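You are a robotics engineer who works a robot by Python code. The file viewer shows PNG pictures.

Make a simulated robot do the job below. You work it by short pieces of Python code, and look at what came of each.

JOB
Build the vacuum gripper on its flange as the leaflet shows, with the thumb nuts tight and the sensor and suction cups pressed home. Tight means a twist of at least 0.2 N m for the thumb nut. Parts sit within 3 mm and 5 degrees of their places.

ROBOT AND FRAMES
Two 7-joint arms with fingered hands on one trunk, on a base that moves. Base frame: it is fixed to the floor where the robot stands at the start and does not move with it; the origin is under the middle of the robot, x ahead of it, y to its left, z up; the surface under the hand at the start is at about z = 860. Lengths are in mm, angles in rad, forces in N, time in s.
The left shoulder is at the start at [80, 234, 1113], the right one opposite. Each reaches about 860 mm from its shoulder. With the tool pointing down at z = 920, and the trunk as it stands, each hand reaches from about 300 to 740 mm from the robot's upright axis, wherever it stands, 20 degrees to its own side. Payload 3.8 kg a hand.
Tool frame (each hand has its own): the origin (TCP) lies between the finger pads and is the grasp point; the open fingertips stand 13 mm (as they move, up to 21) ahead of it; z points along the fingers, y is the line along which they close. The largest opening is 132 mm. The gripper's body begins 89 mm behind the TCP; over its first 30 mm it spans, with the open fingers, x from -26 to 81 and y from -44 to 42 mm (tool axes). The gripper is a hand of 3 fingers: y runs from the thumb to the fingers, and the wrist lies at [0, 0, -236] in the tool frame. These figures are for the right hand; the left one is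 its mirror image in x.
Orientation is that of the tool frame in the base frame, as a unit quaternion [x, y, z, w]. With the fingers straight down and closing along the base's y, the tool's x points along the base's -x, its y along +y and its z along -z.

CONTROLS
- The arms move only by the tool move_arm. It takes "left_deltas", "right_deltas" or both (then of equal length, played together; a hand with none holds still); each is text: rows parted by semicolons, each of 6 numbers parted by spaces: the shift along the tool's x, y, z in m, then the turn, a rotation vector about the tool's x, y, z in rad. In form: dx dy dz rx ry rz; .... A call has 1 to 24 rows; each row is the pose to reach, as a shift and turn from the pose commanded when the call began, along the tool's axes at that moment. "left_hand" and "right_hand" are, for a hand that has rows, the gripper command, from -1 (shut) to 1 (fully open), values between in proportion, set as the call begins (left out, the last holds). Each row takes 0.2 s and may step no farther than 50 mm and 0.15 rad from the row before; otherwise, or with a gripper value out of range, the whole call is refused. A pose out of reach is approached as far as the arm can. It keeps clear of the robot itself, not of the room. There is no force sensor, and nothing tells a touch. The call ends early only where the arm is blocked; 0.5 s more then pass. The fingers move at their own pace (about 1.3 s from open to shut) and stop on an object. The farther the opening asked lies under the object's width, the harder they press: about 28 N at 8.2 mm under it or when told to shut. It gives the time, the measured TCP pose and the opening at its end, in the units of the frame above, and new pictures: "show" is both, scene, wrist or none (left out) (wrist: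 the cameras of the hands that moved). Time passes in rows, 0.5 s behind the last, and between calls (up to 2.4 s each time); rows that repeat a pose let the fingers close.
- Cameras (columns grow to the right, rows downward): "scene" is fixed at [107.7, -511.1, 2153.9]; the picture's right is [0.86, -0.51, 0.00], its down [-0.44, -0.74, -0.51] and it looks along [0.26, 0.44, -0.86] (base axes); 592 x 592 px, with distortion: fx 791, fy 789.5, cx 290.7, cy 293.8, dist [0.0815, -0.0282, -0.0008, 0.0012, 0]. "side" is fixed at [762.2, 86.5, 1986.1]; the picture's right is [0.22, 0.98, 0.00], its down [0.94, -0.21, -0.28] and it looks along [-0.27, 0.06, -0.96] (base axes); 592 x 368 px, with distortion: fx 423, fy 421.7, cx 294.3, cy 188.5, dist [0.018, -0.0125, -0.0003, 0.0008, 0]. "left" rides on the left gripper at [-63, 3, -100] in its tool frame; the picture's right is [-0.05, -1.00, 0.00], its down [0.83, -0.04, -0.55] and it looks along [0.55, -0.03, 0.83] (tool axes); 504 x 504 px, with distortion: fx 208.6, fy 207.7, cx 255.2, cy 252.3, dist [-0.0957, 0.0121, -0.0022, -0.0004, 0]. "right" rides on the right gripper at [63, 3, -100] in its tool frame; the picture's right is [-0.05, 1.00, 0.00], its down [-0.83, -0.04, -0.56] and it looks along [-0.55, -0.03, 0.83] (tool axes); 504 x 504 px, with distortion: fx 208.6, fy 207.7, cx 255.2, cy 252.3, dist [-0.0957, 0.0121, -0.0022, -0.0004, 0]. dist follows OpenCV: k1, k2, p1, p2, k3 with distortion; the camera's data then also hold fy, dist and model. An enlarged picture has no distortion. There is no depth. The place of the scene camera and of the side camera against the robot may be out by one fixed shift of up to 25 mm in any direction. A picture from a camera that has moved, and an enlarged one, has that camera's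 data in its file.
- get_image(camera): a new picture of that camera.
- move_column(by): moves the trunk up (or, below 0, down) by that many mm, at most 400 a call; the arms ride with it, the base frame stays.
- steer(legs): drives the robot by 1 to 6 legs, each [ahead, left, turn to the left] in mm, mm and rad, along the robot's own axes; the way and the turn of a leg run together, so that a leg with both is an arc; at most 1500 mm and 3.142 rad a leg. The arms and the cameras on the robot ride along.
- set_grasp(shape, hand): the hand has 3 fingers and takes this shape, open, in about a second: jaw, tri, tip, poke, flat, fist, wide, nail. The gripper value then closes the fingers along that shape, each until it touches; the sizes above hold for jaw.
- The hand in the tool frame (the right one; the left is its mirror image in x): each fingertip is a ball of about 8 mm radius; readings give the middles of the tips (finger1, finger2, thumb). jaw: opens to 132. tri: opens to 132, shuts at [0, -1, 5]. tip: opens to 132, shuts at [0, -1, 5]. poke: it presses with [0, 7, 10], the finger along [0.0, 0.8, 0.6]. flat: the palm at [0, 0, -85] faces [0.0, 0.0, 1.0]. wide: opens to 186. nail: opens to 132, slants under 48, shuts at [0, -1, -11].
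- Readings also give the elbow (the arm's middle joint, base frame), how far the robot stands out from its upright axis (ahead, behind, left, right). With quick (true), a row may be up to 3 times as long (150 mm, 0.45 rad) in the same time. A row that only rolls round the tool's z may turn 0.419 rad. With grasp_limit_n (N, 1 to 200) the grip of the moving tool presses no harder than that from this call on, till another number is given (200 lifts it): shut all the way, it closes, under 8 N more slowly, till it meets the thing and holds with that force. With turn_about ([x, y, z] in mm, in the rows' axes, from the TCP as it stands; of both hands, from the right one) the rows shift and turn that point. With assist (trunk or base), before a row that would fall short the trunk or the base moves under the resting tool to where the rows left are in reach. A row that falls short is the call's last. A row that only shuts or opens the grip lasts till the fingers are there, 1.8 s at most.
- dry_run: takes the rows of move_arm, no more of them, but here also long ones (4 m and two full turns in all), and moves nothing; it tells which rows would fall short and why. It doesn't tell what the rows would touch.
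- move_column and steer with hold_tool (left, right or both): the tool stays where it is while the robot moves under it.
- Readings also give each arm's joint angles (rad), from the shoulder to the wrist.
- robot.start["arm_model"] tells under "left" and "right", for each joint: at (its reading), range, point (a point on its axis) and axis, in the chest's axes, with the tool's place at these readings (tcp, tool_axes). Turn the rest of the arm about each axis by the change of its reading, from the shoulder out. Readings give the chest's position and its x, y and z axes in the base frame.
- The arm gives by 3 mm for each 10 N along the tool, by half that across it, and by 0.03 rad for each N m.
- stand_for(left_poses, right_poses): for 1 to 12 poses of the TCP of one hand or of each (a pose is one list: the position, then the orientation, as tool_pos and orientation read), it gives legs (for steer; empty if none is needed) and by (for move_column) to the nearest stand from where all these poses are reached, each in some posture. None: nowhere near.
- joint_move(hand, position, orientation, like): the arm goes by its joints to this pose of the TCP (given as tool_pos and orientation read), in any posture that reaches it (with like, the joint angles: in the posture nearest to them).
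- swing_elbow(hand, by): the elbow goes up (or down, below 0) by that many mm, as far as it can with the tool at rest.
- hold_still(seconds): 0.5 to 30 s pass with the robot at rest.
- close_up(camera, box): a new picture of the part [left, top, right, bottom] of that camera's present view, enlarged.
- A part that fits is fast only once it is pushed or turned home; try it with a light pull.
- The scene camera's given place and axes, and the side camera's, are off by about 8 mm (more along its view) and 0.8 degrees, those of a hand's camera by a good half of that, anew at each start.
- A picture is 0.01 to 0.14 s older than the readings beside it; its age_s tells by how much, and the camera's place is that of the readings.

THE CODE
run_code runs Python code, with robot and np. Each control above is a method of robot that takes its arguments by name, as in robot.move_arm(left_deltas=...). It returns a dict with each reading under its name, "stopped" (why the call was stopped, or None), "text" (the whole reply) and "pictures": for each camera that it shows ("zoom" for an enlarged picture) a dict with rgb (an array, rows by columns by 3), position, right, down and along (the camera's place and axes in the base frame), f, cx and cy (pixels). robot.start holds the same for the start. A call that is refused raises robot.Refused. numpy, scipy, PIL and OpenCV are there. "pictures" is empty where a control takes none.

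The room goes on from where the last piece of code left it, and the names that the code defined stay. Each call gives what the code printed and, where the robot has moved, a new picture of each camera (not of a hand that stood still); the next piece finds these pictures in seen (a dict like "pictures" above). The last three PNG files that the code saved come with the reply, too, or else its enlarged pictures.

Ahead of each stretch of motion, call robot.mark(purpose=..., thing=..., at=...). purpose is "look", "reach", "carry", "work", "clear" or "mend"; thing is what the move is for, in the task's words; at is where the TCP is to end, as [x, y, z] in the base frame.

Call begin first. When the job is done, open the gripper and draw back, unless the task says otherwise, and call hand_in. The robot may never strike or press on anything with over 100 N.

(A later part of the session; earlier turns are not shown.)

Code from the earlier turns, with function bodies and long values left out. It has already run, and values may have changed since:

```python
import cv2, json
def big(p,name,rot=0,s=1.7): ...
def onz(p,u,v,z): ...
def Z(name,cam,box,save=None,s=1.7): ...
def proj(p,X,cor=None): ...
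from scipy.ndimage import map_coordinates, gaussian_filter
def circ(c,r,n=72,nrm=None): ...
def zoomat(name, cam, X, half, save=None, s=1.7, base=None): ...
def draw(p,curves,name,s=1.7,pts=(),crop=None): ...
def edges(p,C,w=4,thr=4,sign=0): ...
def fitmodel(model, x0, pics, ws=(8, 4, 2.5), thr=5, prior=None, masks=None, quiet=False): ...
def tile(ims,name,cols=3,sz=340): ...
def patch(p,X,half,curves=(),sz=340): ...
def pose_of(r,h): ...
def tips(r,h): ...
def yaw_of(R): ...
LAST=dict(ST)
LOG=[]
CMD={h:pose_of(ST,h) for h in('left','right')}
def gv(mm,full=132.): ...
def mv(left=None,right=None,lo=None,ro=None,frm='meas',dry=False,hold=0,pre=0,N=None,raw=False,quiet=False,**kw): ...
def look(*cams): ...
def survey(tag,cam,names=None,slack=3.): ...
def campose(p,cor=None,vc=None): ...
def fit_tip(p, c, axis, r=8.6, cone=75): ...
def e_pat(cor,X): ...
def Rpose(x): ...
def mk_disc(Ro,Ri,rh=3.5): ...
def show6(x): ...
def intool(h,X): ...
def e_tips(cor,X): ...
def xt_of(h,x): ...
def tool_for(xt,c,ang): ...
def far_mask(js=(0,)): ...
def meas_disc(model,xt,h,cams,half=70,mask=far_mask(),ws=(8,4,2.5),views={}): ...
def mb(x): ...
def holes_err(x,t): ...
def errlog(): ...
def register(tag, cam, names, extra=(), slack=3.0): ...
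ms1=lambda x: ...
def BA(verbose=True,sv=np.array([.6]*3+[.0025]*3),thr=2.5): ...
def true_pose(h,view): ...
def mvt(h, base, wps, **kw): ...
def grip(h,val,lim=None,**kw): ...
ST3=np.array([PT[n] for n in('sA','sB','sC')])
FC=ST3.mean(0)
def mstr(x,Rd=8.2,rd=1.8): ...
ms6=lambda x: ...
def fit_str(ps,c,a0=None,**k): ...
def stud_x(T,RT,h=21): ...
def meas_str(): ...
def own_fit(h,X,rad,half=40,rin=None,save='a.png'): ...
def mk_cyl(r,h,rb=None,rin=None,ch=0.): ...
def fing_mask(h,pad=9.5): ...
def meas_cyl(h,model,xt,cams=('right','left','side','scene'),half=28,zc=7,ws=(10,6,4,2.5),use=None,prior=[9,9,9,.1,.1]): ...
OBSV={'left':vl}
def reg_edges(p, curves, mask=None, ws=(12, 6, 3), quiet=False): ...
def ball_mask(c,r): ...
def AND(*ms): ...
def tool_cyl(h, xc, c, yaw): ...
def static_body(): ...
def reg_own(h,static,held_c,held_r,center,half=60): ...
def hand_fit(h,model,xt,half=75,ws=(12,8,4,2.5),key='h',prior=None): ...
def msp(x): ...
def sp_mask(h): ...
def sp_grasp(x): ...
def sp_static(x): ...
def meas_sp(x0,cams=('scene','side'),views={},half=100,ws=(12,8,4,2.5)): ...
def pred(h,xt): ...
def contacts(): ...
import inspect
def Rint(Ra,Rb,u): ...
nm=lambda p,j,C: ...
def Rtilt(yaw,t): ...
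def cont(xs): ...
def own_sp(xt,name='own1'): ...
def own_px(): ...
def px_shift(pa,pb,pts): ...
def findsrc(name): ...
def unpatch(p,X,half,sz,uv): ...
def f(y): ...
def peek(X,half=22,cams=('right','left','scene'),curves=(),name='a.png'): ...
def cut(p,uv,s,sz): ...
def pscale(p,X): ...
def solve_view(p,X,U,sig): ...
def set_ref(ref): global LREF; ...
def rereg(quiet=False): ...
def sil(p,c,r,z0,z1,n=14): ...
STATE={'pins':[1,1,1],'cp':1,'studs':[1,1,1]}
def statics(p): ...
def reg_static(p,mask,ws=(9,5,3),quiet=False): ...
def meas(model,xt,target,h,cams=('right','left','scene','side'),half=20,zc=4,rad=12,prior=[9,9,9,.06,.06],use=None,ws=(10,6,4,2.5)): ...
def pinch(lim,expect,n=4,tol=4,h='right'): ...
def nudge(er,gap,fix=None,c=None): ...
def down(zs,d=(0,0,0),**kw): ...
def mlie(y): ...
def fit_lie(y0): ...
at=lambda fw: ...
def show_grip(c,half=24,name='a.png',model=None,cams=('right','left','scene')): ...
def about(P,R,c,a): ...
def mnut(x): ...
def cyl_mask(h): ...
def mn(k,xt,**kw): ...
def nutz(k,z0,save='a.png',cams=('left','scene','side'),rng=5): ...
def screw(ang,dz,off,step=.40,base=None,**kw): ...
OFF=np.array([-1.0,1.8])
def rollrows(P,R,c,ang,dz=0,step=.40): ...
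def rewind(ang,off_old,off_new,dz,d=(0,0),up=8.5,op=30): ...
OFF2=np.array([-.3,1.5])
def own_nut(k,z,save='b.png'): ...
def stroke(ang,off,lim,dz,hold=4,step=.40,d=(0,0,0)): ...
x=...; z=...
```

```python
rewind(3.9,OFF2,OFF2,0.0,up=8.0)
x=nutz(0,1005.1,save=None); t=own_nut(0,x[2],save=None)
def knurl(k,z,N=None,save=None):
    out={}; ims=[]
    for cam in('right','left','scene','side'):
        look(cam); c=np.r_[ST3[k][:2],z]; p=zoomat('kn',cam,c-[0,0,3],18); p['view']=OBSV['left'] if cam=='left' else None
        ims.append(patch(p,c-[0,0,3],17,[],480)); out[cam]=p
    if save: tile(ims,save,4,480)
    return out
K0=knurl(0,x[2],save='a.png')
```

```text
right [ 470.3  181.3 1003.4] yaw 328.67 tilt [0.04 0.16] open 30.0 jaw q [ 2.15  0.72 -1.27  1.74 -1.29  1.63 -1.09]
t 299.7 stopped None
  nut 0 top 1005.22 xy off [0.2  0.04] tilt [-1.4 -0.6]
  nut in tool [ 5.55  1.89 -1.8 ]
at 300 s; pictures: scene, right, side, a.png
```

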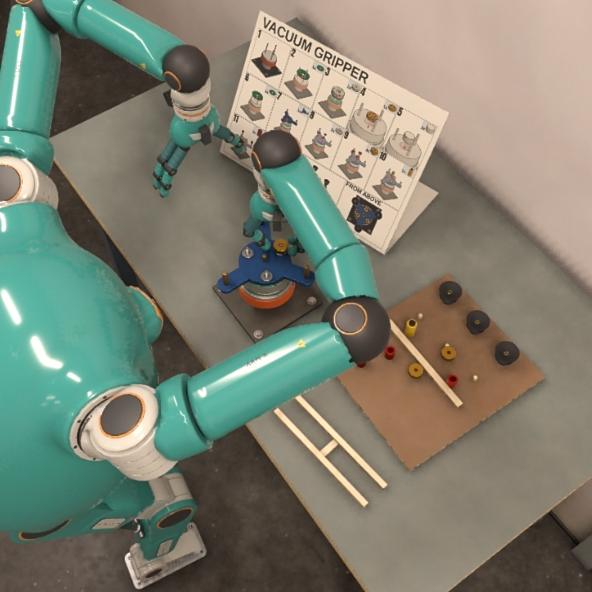

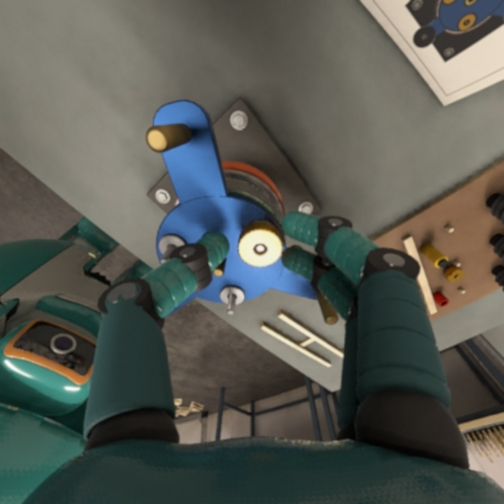

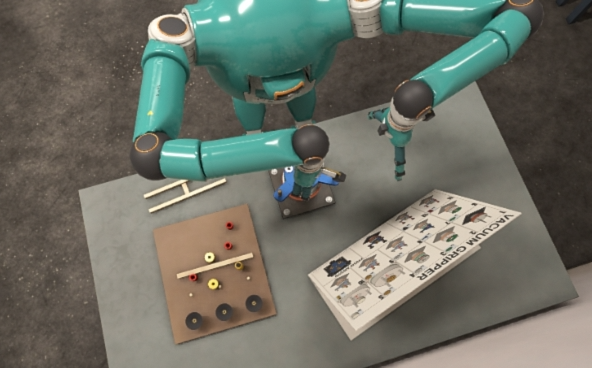

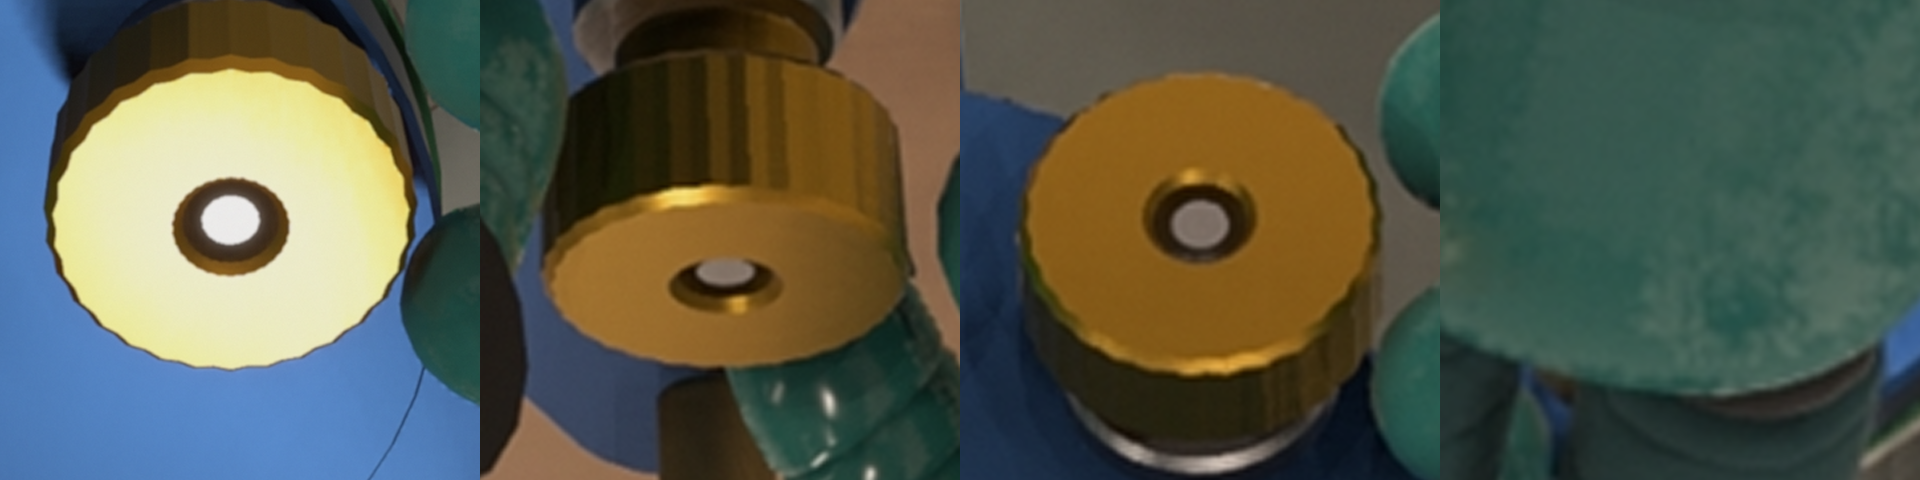

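```python
STATE['studs'][0]=0
def true_off(k,z,quiet=False):
    look('right'); c=np.r_[ST3[k][:2],z]; pr=zoomat('regR','right',np.r_[(c[:2]+FC[:2])/2,1000],75); v=reg_static(pr,AND(fing_mask('right',11),ball_mask(c-[0,0,7],17)),quiet=True); OBSV['right']=v
    p=dict(pr); p['view']=None; o0,R0=campose(p); p['view']=v; o1,R1=campose(p); P,R=pose_of(LAST,'right'); D=R1.T@R0; P1,R1_=o1+D@(P-o0),D@R
    t=R1_.T@(c-P1)
    if not quiet: print('  nut in tool (true)',t.round(2),'hand corr',(P1-P).round(1))
    return t
def phase(k,z,cam='right'):
    look(cam); c=np.r_[ST3[k][:2],z]; p=zoomat('kn',cam,c,17); p['view']=OBSV.get(cam); cm=cyl_mask('right')
    y=fitmodel(lambda y:[circ(np.r_[y,z-.3],12.2,120),circ(np.r_[y,z],3.9,32)],c[:2],[p],ws=(26,10,5),masks=lambda p,j,C:cm(p,0,C) if j==0 else np.ones(len(C),bool),quiet=True)
    C=circ(np.r_[y,z-.3],12.2,360); q,N,ok=edges(p,C,7,5); o,_=campose(p); v=(o-C)*(C-C.mean(0)); ok&=fing_mask('right',8.0)(p,C)&(v.sum(1)<.25*np.abs(v.sum(1)).max())
    X=np.array([onz(p,a,b,z-.3) for a,b in q])[:,:2]-y; r=np.linalg.norm(X,axis=1); th=np.arctan2(X[:,1],X[:,0]); ok&=abs(r-np.median(r[ok]))<.45
    res=[]
    for n in([24] if KN else range(16,40)):
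        A=np.c_[np.cos(n*th),np.sin(n*th),np.ones(360),np.cos(th),np.sin(th),np.cos(2*th),np.sin(2*th)][ok]; s=np.linalg.lstsq(A,r[ok],rcond=None)[0]; res.append((np.hypot(*s[:2]),n,np.degrees(np.arctan2(s[1],s[0]))/n%(360/n)))
    b=max(res); print('  knurl',cam,'amp %.3f n %d phase %.1f deg'%b,'pts',ok.sum()); return b[2]
KN=0
t=true_off(0,1005.2)
phase(0,1005.2); phase(0,1005.2,'scene'); rereg(True); phase(0,1005.2,'left');
```

```text
nut in tool (true) [ 2.19  1.   -0.69] hand corr [-0.4 -2.3  1.1]
  knurl right amp 0.093 n 30 phase 8.8 deg pts 238
  knurl scene amp 0.047 n 30 phase 8.0 deg pts 211
  knurl left amp 0.063 n 30 phase 9.3 deg pts 181
at 300 s; pictures: 1428_zoom.png, 1430_zoom.png, 1432_zoom.png
```

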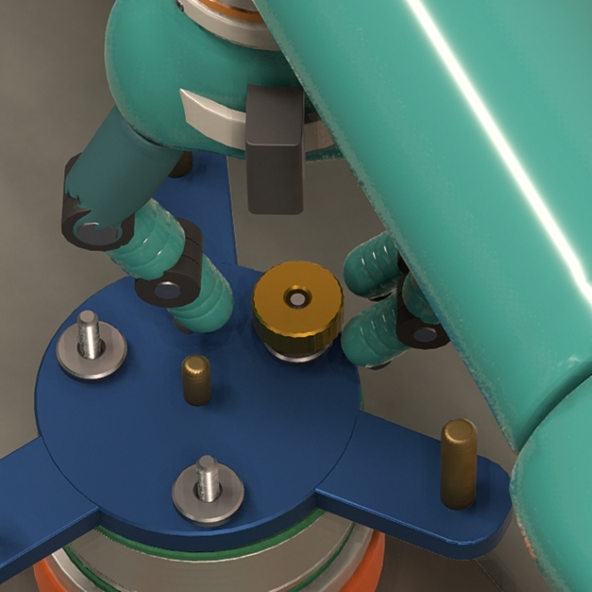

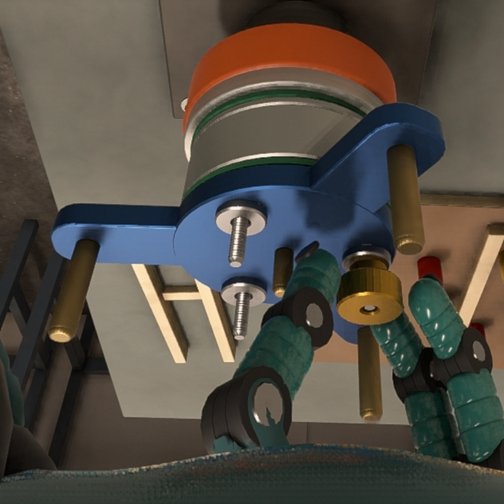

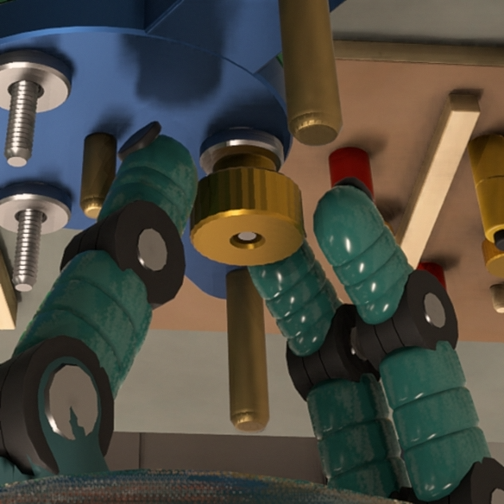

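```python
KN=1
_src=inspect.getsource(phase).replace('[24] if KN','[30] if KN'); exec(_src)
Pc,Rc_=CMD['right']; OFF2=np.array([0,1.6]); d=Rc_@np.r_[t[:2]-OFF2,0]
mv(right=[(Pc+d,Rc_)],frm='cmd',raw=True)
t=true_off(0,1005.2)
stroke(np.radians(90),OFF2,24,-.25,hold=5,step=.25)
x=nutz(0,1005); t=true_off(0,x[2]); phase(0,x[2]); phase(0,x[2],'scene'); phase(0,x[2],'left')
look('right'); big(Z('w_e','right',[185,180,325,320]),'b.png',0,1.4)
```

```text
right [ 469.6  186.7 1004.5] yaw 328.57 tilt [0. 0.] open 30.0 jaw q [ 2.15  0.72 -1.27  1.73 -1.29  1.63 -1.08]
t 300.3 stopped None
  nut in tool (true) [-2.37  5.49 -0.08] hand corr [-1.1 -1.4  0.6]
right [ 476.   182.3 1004.2] yaw 238.42 tilt [ 0.29 -0.68] open 17.0 jaw q [ 2.25  0.73 -1.4   1.72 -1.23  1.55  0.45]
t 303.7 stopped None
  tips [[12.0, 13.5, 4.4], [-11.6, 19.6, 4.8], [0.9, -14.2, 3.4]]
  nut 0 top 1004.91 xy off [ 0.44 -0.26] tilt [-1.5 -0.5]
  nut in tool (true) [-2.95  4.02 -1.01] hand corr [ 0.6 -0.  -0.3]
  knurl right amp 0.089 n 30 phase 5.5 deg pts 171
  knurl scene amp 0.060 n 30 phase 3.4 deg pts 48
  knurl left amp 0.040 n 30 phase 5.8 deg pts 114
at 304 s; pictures: scene, right, side, a.png, b.png
```

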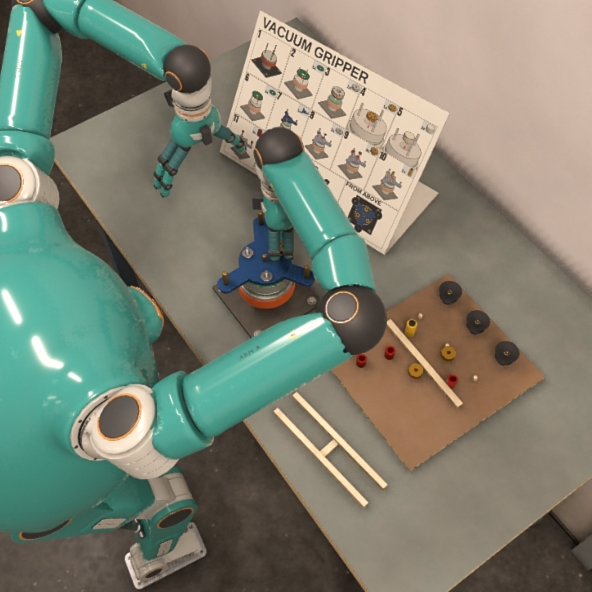

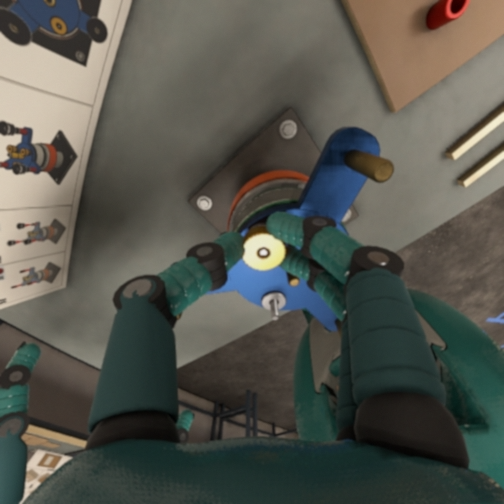

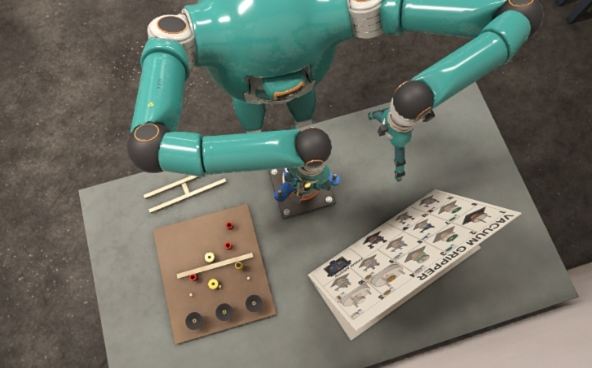

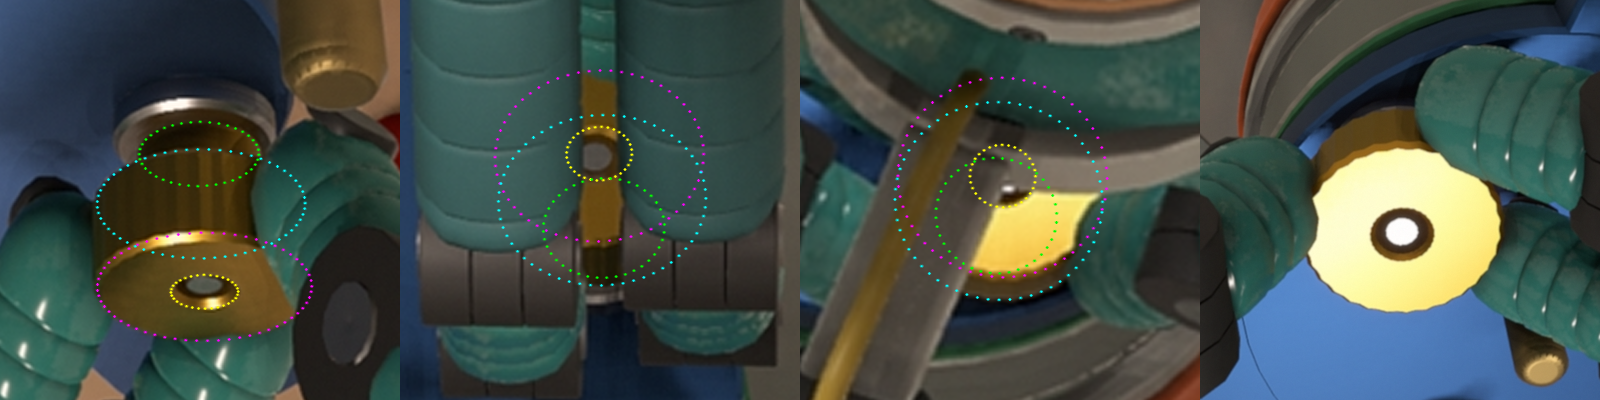

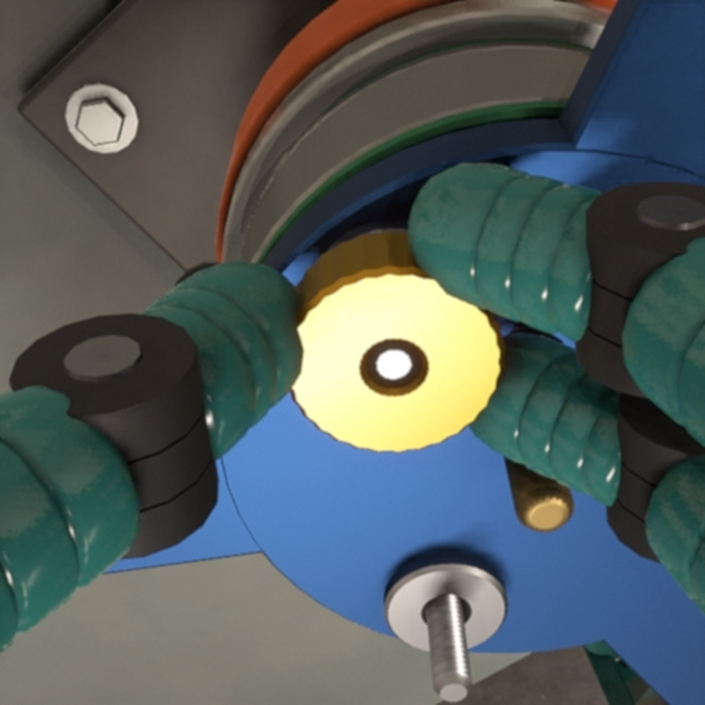

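```python
def cmd_gap():
    s=robot.dry_run(right_deltas='0 0 0 0 0 0')['text']; A=np.array(eval(s.split('(base frame):')[1].strip().split('\n')[0])); g=(A-tips(LAST,'right')).mean(0); return g
print('commanded - measured',cmd_gap().round(1))
print('CMD',CMD['right'][0].round(1),yaw_of(CMD['right'][1]),CMD['right'][1][:,2].round(4),'meas',pose_of(LAST,'right')[0])
for a,r in LOG[-4:]: print(a)
```

```text
commanded - measured [-3.8  3.7  0.9]
CMD [ 472.2  185.3 1004.4] 238.70115422241543 [ 0.0028 -0.0035 -1.    ] meas [ 476.   182.3 1004.2]
{'right_deltas': '0.00000 0.00000 0.00000 0.00000 0.00000 0.00000; 0.00000 0.00000 0.00000 0.00000 0.00000 0.00000; 0.00000 0.00000 0.00000 0.00000 0.00000 0.00000; 0.00000 0.00000 0.00000 0.00000 0.00000 0.00000; 0.00035 0.00011 0.00004 -0.00100 -0.00036 0.23863; 0.00083 0.00047 0.00011 -0.00267 -0.00097 0.63636; 0.00114 0.00099 0.00018 -0.00435 -0.00158 1.03408; 0.00123 0.00159 0.00025 -0.00602 -0.00219 1.43180; 0.00107 0.00217 0.00032 -0.00769 -0.00279 1.82953; 0.00070 0.00265 0.00039 -0.00936 -0.00340 2.22725; 0.00018 0.00295 0.00046 -0.01103 -0.00401 2.62497; -0.00042 0.00302 0.00052 -0.01270 -0.00462 3.02270; -0.00100 0.00286 0.00059 0.01203 0.00437 -2.86270; -0.00148 0.00248 0.00065 0.01036 0.00376 -2.46498; -0.00176 0.00195 0.00072 0.00869 0.00316 -2.06726; -0.00183 0.00135 0.00079 0.00702 0.00255 -1.66953; -0.00165 0.00077 0.00085 0.00534 0.00194 -1.27181; -0.00144 0.00047 0.00089 0.00434 0.00158 -1.03317', 'right_hand': -1}
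{'right_deltas': '0.00000 0.00000 0.00000 0.00000 0.00000 0.00000; 0.00002 0.00001 -0.00440 0.00000 0.00000 0.00000; 0.00003 0.00001 -0.00800 0.00000 0.00000 0.00000; -0.00032 -0.00002 -0.00800 0.00096 0.00035 -0.22941; -0.00088 0.00011 -0.00800 0.00257 0.00093 -0.61176; -0.00136 0.00044 -0.00801 0.00418 0.00152 -0.99411; -0.00168 0.00093 -0.00801 0.00578 0.00210 -1.37646; -0.00180 0.00150 -0.00801 0.00739 0.00269 -1.75881; -0.00169 0.00207 -0.00800 0.00900 0.00327 -2.14116; -0.00138 0.00256 -0.00800 0.01060 0.00385 -2.52350; -0.00091 0.00290 -0.00800 0.01221 0.00444 -2.90585; -0.00034 0.00304 -0.00800 -0.01259 -0.00457 2.99492; 0.00023 0.00296 -0.00799 -0.01098 -0.00399 2.61257; 0.00055 0.00281 -0.00799 -0.01001 -0.00364 2.38316; 0.00053 0.00280 -0.00319 -0.01001 -0.00364 2.38316; 0.00051 0.00280 0.00001 -0.01001 -0.00364 2.38316', 'right_hand': -0.5454545454545454}
{'right_deltas': '0.00219 -0.00060 -0.00000 0.00000 0.00000 0.00000'}
{'right_deltas': '0.00000 0.00000 0.00000 0.00000 0.00000 0.00000; 0.00000 0.00000 0.00000 0.00000 0.00000 0.00000; 0.00000 0.00000 0.00000 0.00000 0.00000 0.00000; 0.00000 0.00000 0.00000 0.00000 0.00000 0.00000; 0.00000 0.00000 0.00000 0.00000 0.00000 0.00000; 0.00021 0.00001 0.00002 -0.00055 -0.00020 0.13090; 0.00055 0.00010 0.00006 -0.00147 -0.00053 0.34906; 0.00086 0.00025 0.00009 -0.00238 -0.00087 0.56723; 0.00113 0.00047 0.00013 -0.00330 -0.00120 0.78539; 0.00135 0.00074 0.00017 -0.00422 -0.00153 1.00355; 0.00150 0.00105 0.00020 -0.00513 -0.00187 1.22172; 0.00159 0.00139 0.00024 -0.00605 -0.00220 1.43988; 0.00160 0.00160 0.00026 -0.00660 -0.00240 1.57078', 'right_hand': -1}
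at 304 s; pictures: scene, side
```

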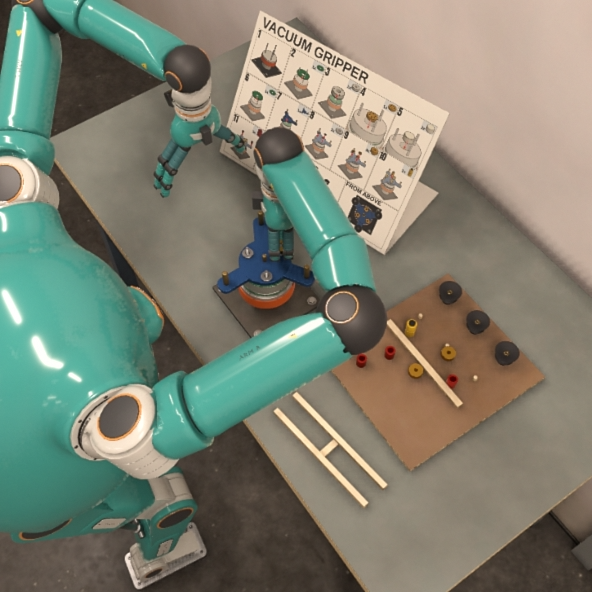

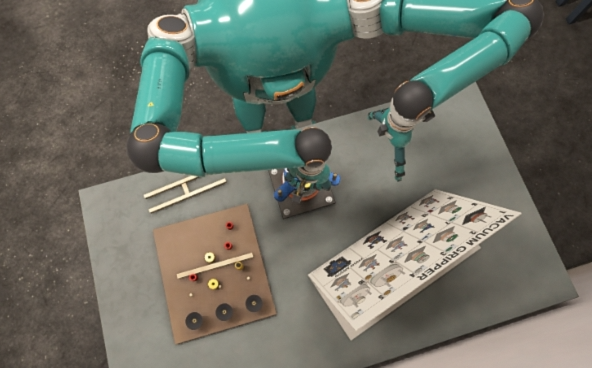

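```python
Pc,Rc_=CMD['right']; AX=np.array([471.3,181.5]); P1=np.r_[AX,Pc[2]]-Rc_@np.r_[OFF2,0]
mv(right=[((Pc+P1)/2,Rc_),(P1,Rc_)],frm='cmd',raw=True,ro=gv(26))
t=true_off(0,1004.9); ph0=phase(0,1004.9); phase(0,1004.9,'left')
if abs(t[0])<2.2 and abs(t[1]-1.6)<2.2:
    stroke(np.radians(90),OFF2,24,-.2,hold=4,step=.25)
    x=nutz(0,1004.8); t=true_off(0,x[2]); phase(0,x[2]); phase(0,x[2],'scene'); phase(0,x[2],'left'); print(cmd_gap().round(1))
    look('right'); big(Z('w_e','right',[185,180,325,320]),'b.png',0,1.4)
```

```text
right [ 472.1  183.2 1006. ] yaw 238.67 tilt [ 0.24 -0.42] open 25.5 jaw q [ 2.25  0.74 -1.41  1.72 -1.21  1.53  0.44]
t 304.6 stopped None
  nut in tool (true) [1.57 3.23 0.83] hand corr [ 0.2  0.8 -0.3]
  knurl right amp 0.093 n 30 phase 4.5 deg pts 239
  knurl left amp 0.057 n 30 phase 4.5 deg pts 146
right [ 474.8  180.1 1003.8] yaw 148.05 tilt [-0.23 -0.52] open 18.5 jaw q [ 2.38  0.75 -1.6   1.72 -1.1   1.41  1.96]
t 307.4 stopped None
  tips [[12.3, 17.8, 3.8], [-12.2, 15.8, 4.0], [-0.2, -16.1, 4.4]]
  nut 0 top 1004.47 xy off [ 0.13 -0.01] tilt [-2.  -2.2]
  nut in tool (true) [ 0.64  3.34 -1.25] hand corr [ 0.3 -0.9 -0.6]
  knurl right amp 0.065 n 30 phase 9.8 deg pts 175
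  knurl scene amp 0.043 n 30 phase 8.7 deg pts 83
  knurl left amp 0.045 n 30 phase 6.7 deg pts 49
[-1.5  1.5  0.6]
at 307 s; pictures: scene, right, side, a.png, b.png
```

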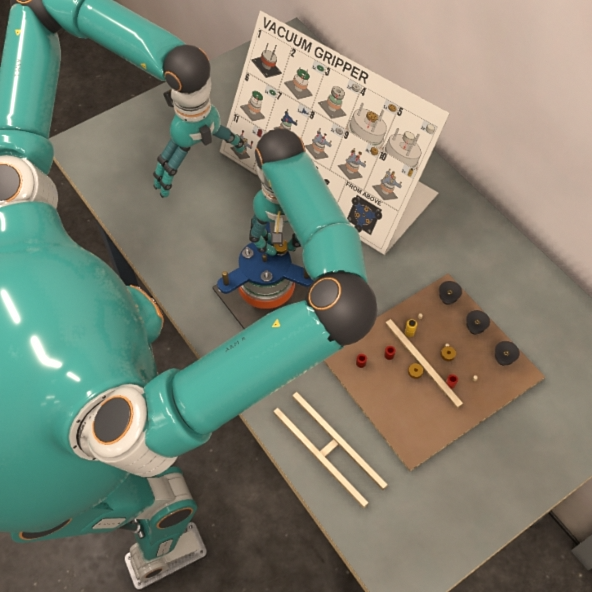

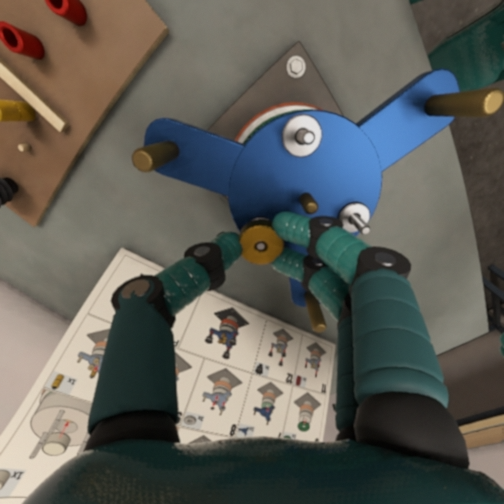

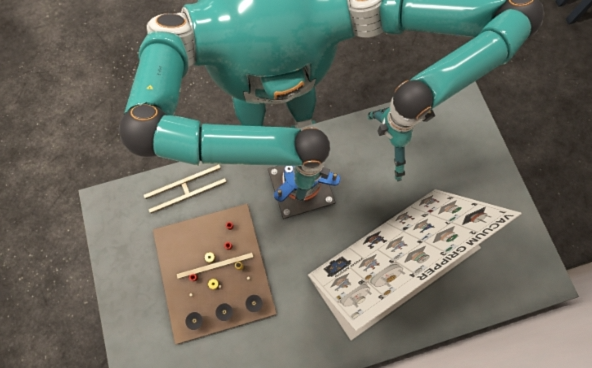

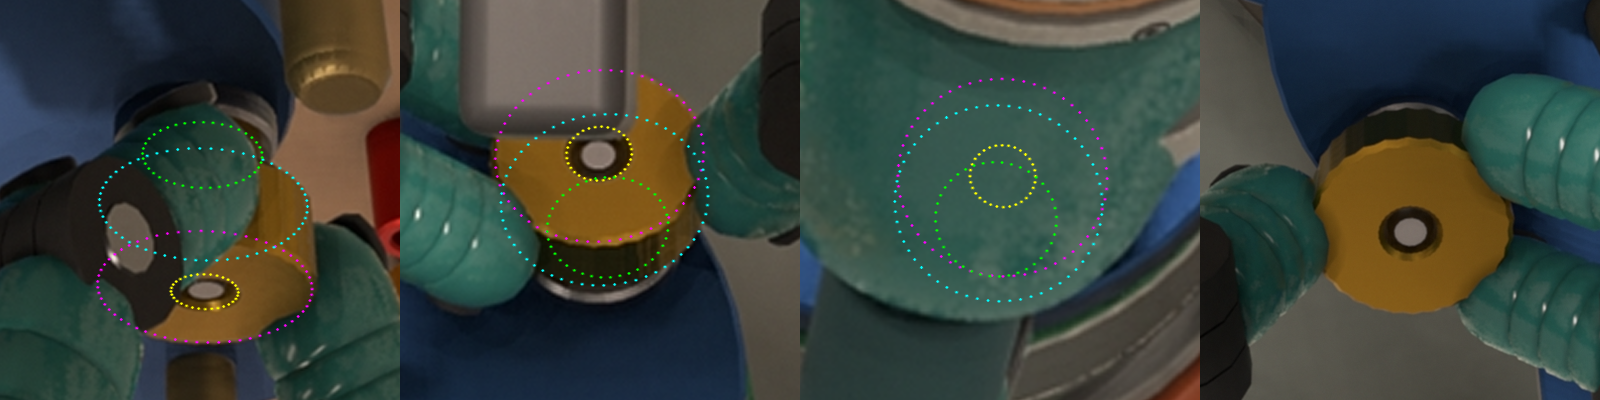

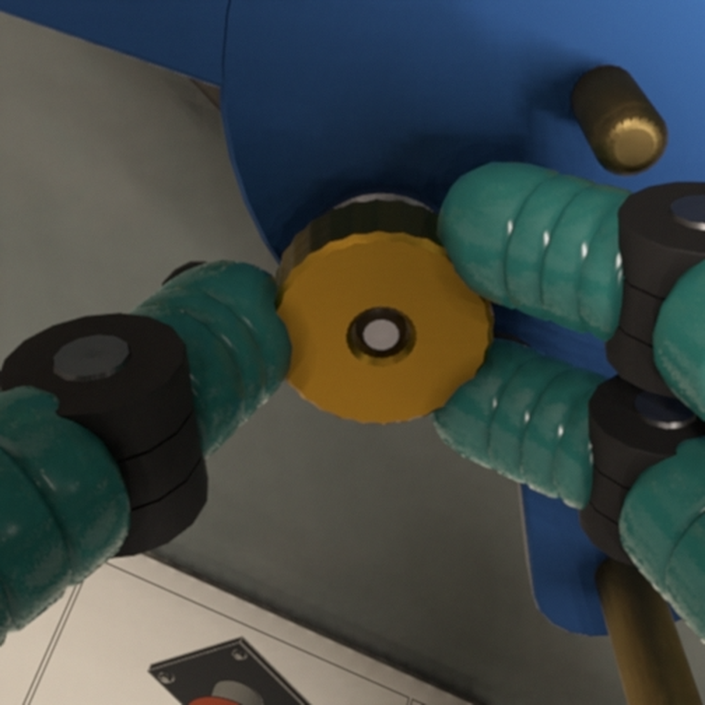

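```python
Pc,Rc_=CMD['right']; c=Pc+Rc_@np.r_[.5,2.6,0]
mv(right=rollrows(Pc,Rc_,c,-np.radians(42),-.6,.2),frm='cmd',raw=True); print(LAST['right_fingertips'])
x=nutz(0,1004.5); t=true_off(0,x[2]); phase(0,x[2]); phase(0,x[2],'scene'); phase(0,x[2],'side'); print(cmd_gap().round(1))
look('right'); big(Z('w_e','right',[185,180,325,320]),'b.png',0,1.4)
```

```text
right [ 473.6  177.  1003.3] yaw 106.44 tilt [-0.31 -0.28] open 18.5 jaw q [ 2.45  0.75 -1.7   1.73 -1.03  1.33  2.64]
t 308.7 stopped None
[[12.3, 17.8, 3.8], [-12.2, 15.8, 4.0], [-0.2, -16.1, 4.4]]
  nut 0 top 1004.54 xy off [ 0.17 -0.11] tilt [-1.6 -1.4]
  nut in tool (true) [ 1.37  5.67 -0.99] hand corr [ 1.2 -1.7  0.3]
  knurl right amp 0.089 n 30 phase 4.1 deg pts 171
  knurl scene amp 0.048 n 30 phase 4.4 deg pts 158
  knurl side amp 0.088 n 30 phase 8.0 deg pts 16
[-1.6  3.4  0.8]
at 309 s; pictures: scene, right, side, a.png, b.png
```

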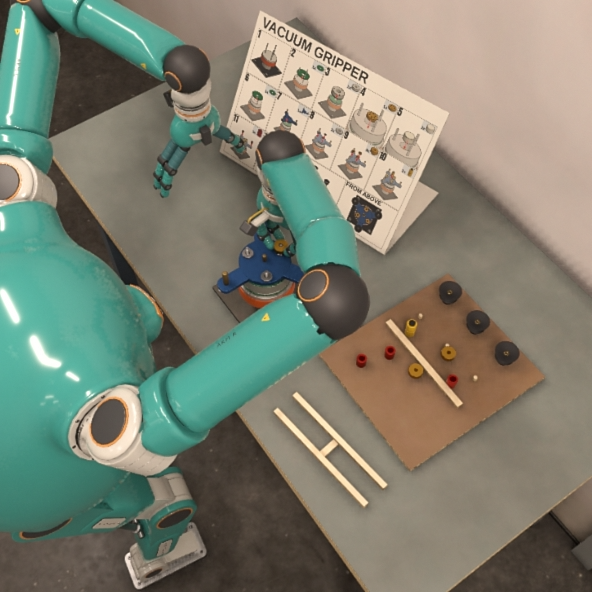

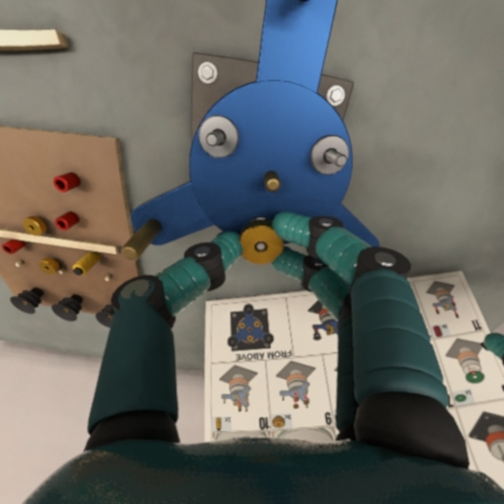

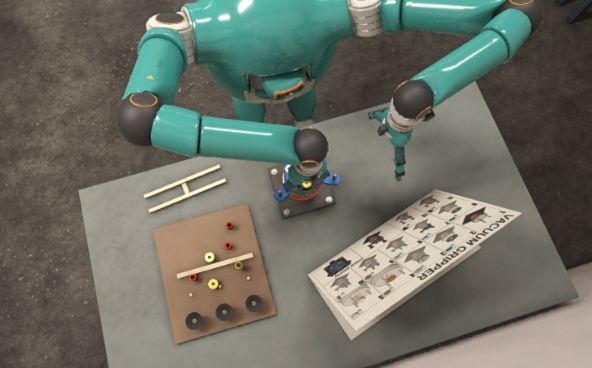

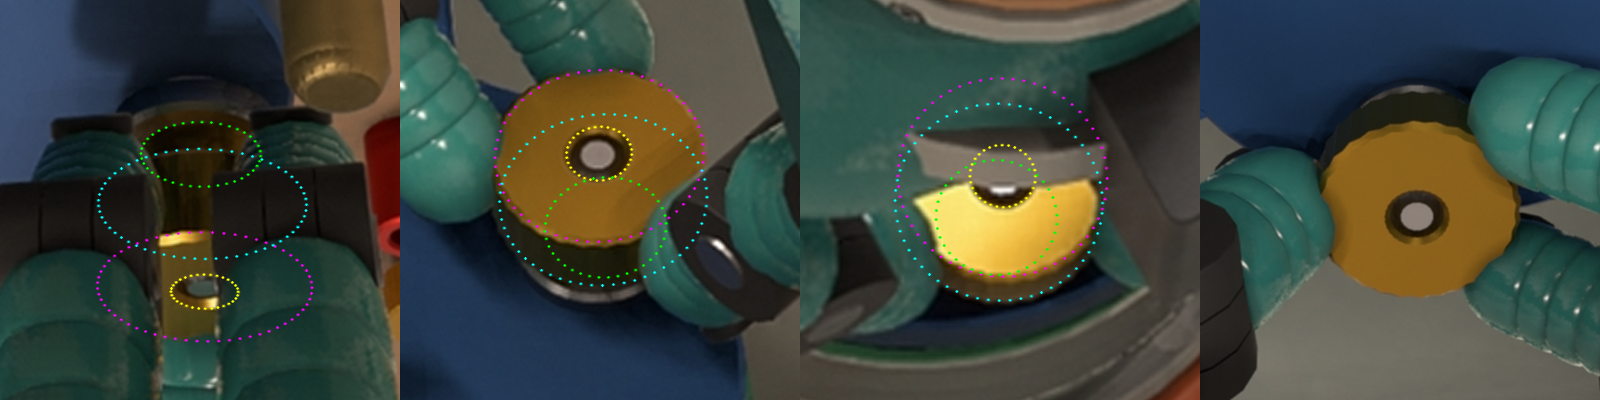

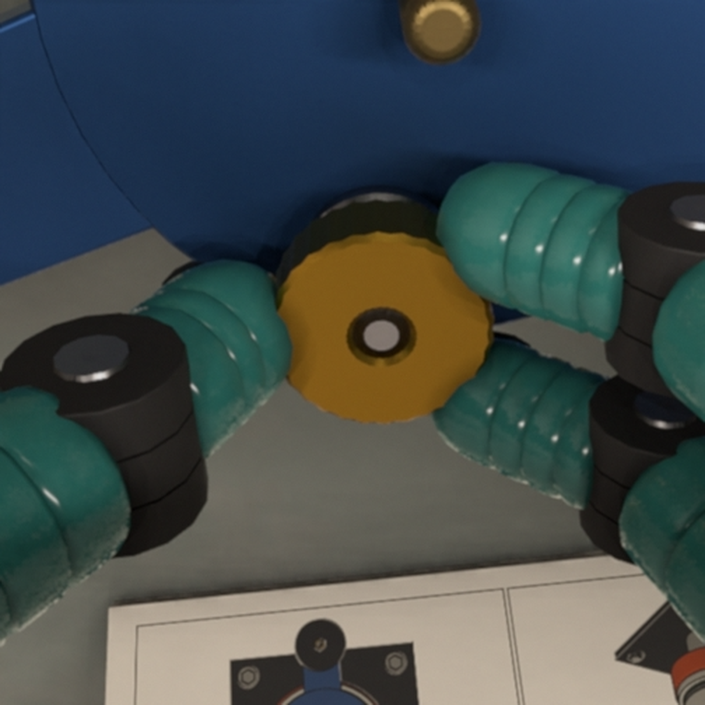

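```python
def own_off(k,z,save=None):
    look('right'); c=np.r_[ST3[k][:2],z]; p=zoomat('oo','right',c-[0,0,2],24); p['view']=None
    g=gaussian_filter(p['rgb'].astype(float),(1.2,1.2,0)); G=np.sqrt((np.gradient(g,axis=0)**2+np.gradient(g,axis=1)**2).sum(2)); G=np.minimum(G,10); best=None; fm=fing_mask('right',8.0); o,_=campose(p)
    for dx in np.arange(-6,6.1,.4):
        for dy in np.arange(-6,6.1,.4):
            cc=c+[dx,dy,0]; A=circ(cc-[0,0,.3],12.2,40); A=A[((o-A)*(A-cc)).sum(1)<0]; U=proj(p,np.r_[A,circ(cc,3.9,20)]); sc=map_coordinates(G,[U[:,1],U[:,0]],order=1).mean()
            if best is None or sc>best[0]: best=(sc,cc[:2])
    m=lambda y:[circ(np.r_[y,z-.3],12.2,60),circ(np.r_[y,z],3.9,32)]; cm=cyl_mask('right')
    y=fitmodel(m,best[1],[p],ws=(5,3),masks=lambda p,j,C:cm(p,0,C) if j==0 else np.ones(len(C),bool),quiet=True); t=intool('right',np.r_[y,z]); print('  nut in tool',t.round(2))
    if save: draw(p,m(y),save,1.1)
    return t
def rewind_to(ang,ax,zt,up=8.0,op=30,off=np.array([0,1.6])):
    Pc,Rc_=CMD['right']; c=np.r_[ax,Pc[2]]; P1=c-Rc_@np.r_[off,0]
    ps_=[(Pc,Rc_),((Pc+P1)/2+[0,0,up*.55],Rc_),(P1+[0,0,up],Rc_)]; ps_+=rollrows(P1+[0,0,up],Rc_,c+[0,0,up],ang); Pe,Re=ps_[-1]
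    ps_+=[(np.r_[Pe[:2],zt+(Pe[2]-zt)*.4],Re),(np.r_[Pe[:2],zt],Re)]
    return mv(right=ps_,frm='cmd',raw=True,ro=gv(op))
def stroke2(ang,off,lim,dz,hold=4):
    st=min(.4,.72/max(np.linalg.norm(off),.1))
    return stroke(ang,off,lim,dz,hold=hold,step=st)
def report(k,z):
    x=nutz(k,z); OBSV['right']=None; true_off(k,x[2],quiet=True); a=phase(k,x[2]); phase(k,x[2],'scene'); own_off(k,x[2]); print('  cmd-meas',cmd_gap().round(1))
    look('right'); big(Z('w_e','right',[185,180,325,320]),'b.png',0,1.4); return x[2],a
print(CMD['right'][0]); own_off(0,1004.5)
rewind_to(np.radians(222),AX,1003.0)
t=own_off(0,1004.5); true_off(0,1004.5); phase(0,1004.5)
```

```text
[ 471.41187564  179.24563993 1003.56818748]
  nut in tool [ 1.25  5.63 -1.21]
right [ 470.   182.1 1004.2] yaw 328.57 tilt [0.1  0.06] open 28.2 jaw q [ 2.13  0.71 -1.24  1.74 -1.31  1.66 -1.08]
t 313.1 stopped None
  nut in tool [ 1.44  3.37 -0.29]
  nut in tool (true) [0.87 2.87 0.55] hand corr [-1.  -0.9  0.9]
  knurl right amp 0.093 n 30 phase 4.2 deg pts 238
at 313 s; pictures: scene, right, side, 1508_zoom.png, 1510_zoom.png, 1512_zoom.png
```

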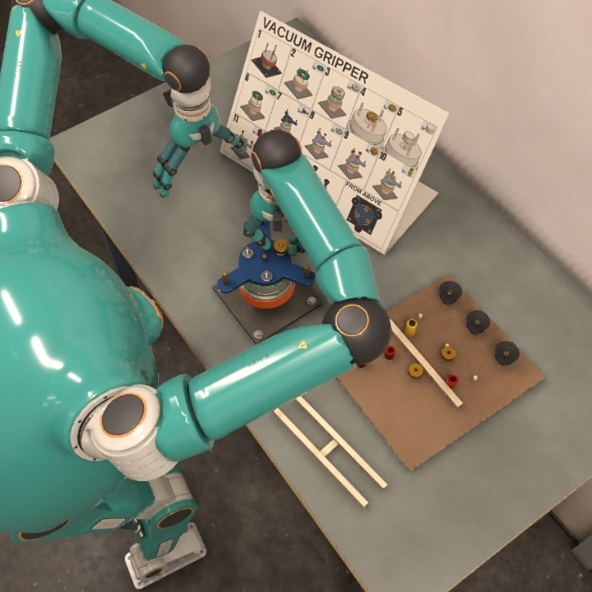

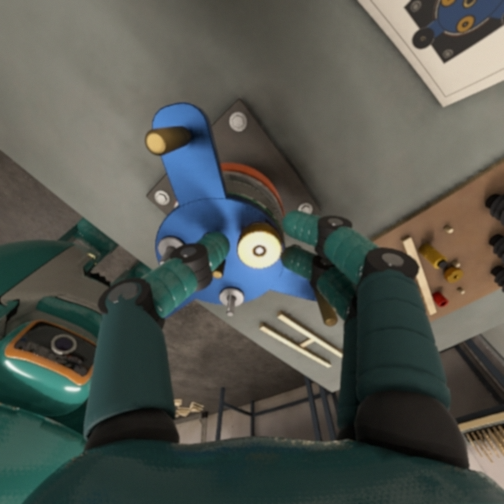

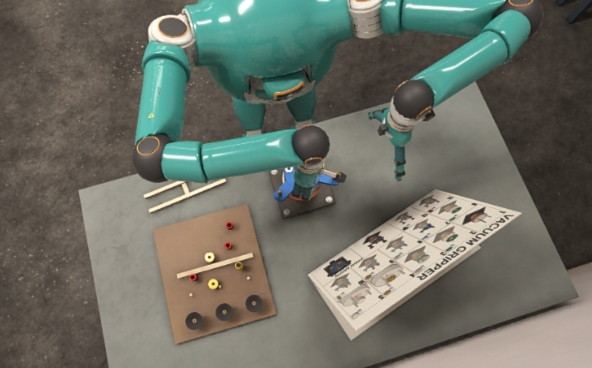

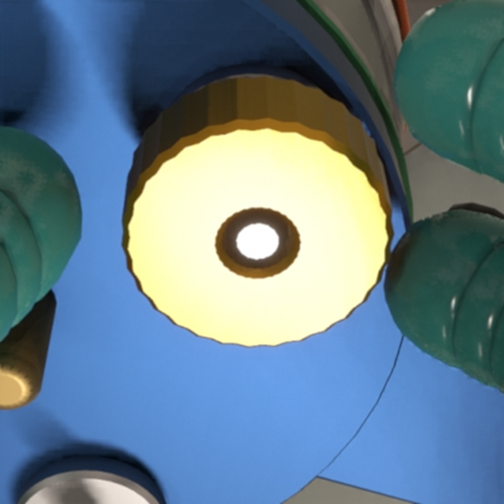

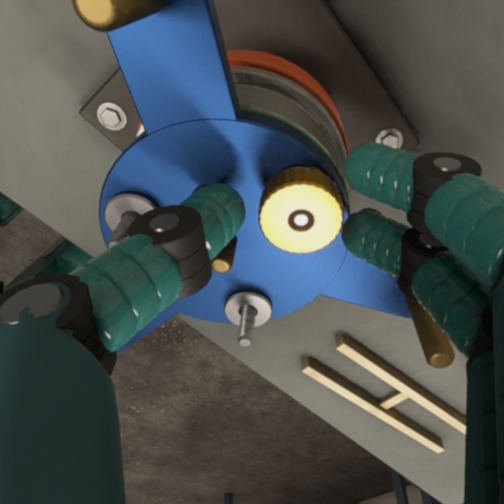

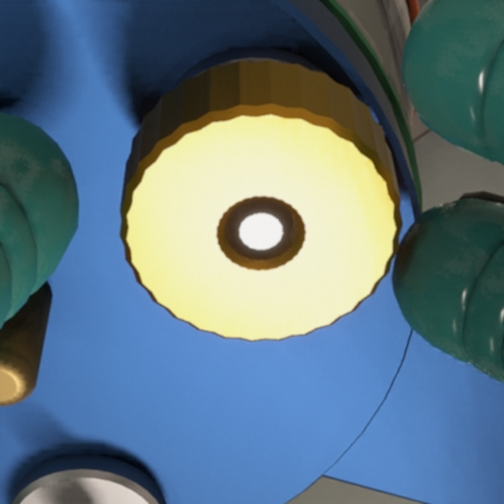

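```python
OFF3=np.array([-.4,2.7])
stroke2(np.radians(150),OFF3,24,-.9)
z,ph=report(0,1004.3)
```

```text
right [ 474.6  178.  1001.6] yaw 178.54 tilt [-0.25 -0.56] open 14.8 jaw q [ 2.31  0.75 -1.51  1.72 -1.16  1.46  1.45]
t 317.3 stopped None
  tips [[12.2, 7.6, 2.7], [-12.0, 17.1, 5.1], [0.4, -11.5, 2.4]]
  nut 0 top 1004.58 xy off [ 0.27 -0.02] tilt [-1.4 -0.6]
  knurl right amp 0.086 n 30 phase 5.0 deg pts 117
  knurl scene amp 0.069 n 30 phase 6.1 deg pts 103
  nut in tool [-3.54  2.49 -3.  ]
  cmd-meas [1.2 3.1 0.8]
at 317 s; pictures: scene, right, side, a.png, b.png
```

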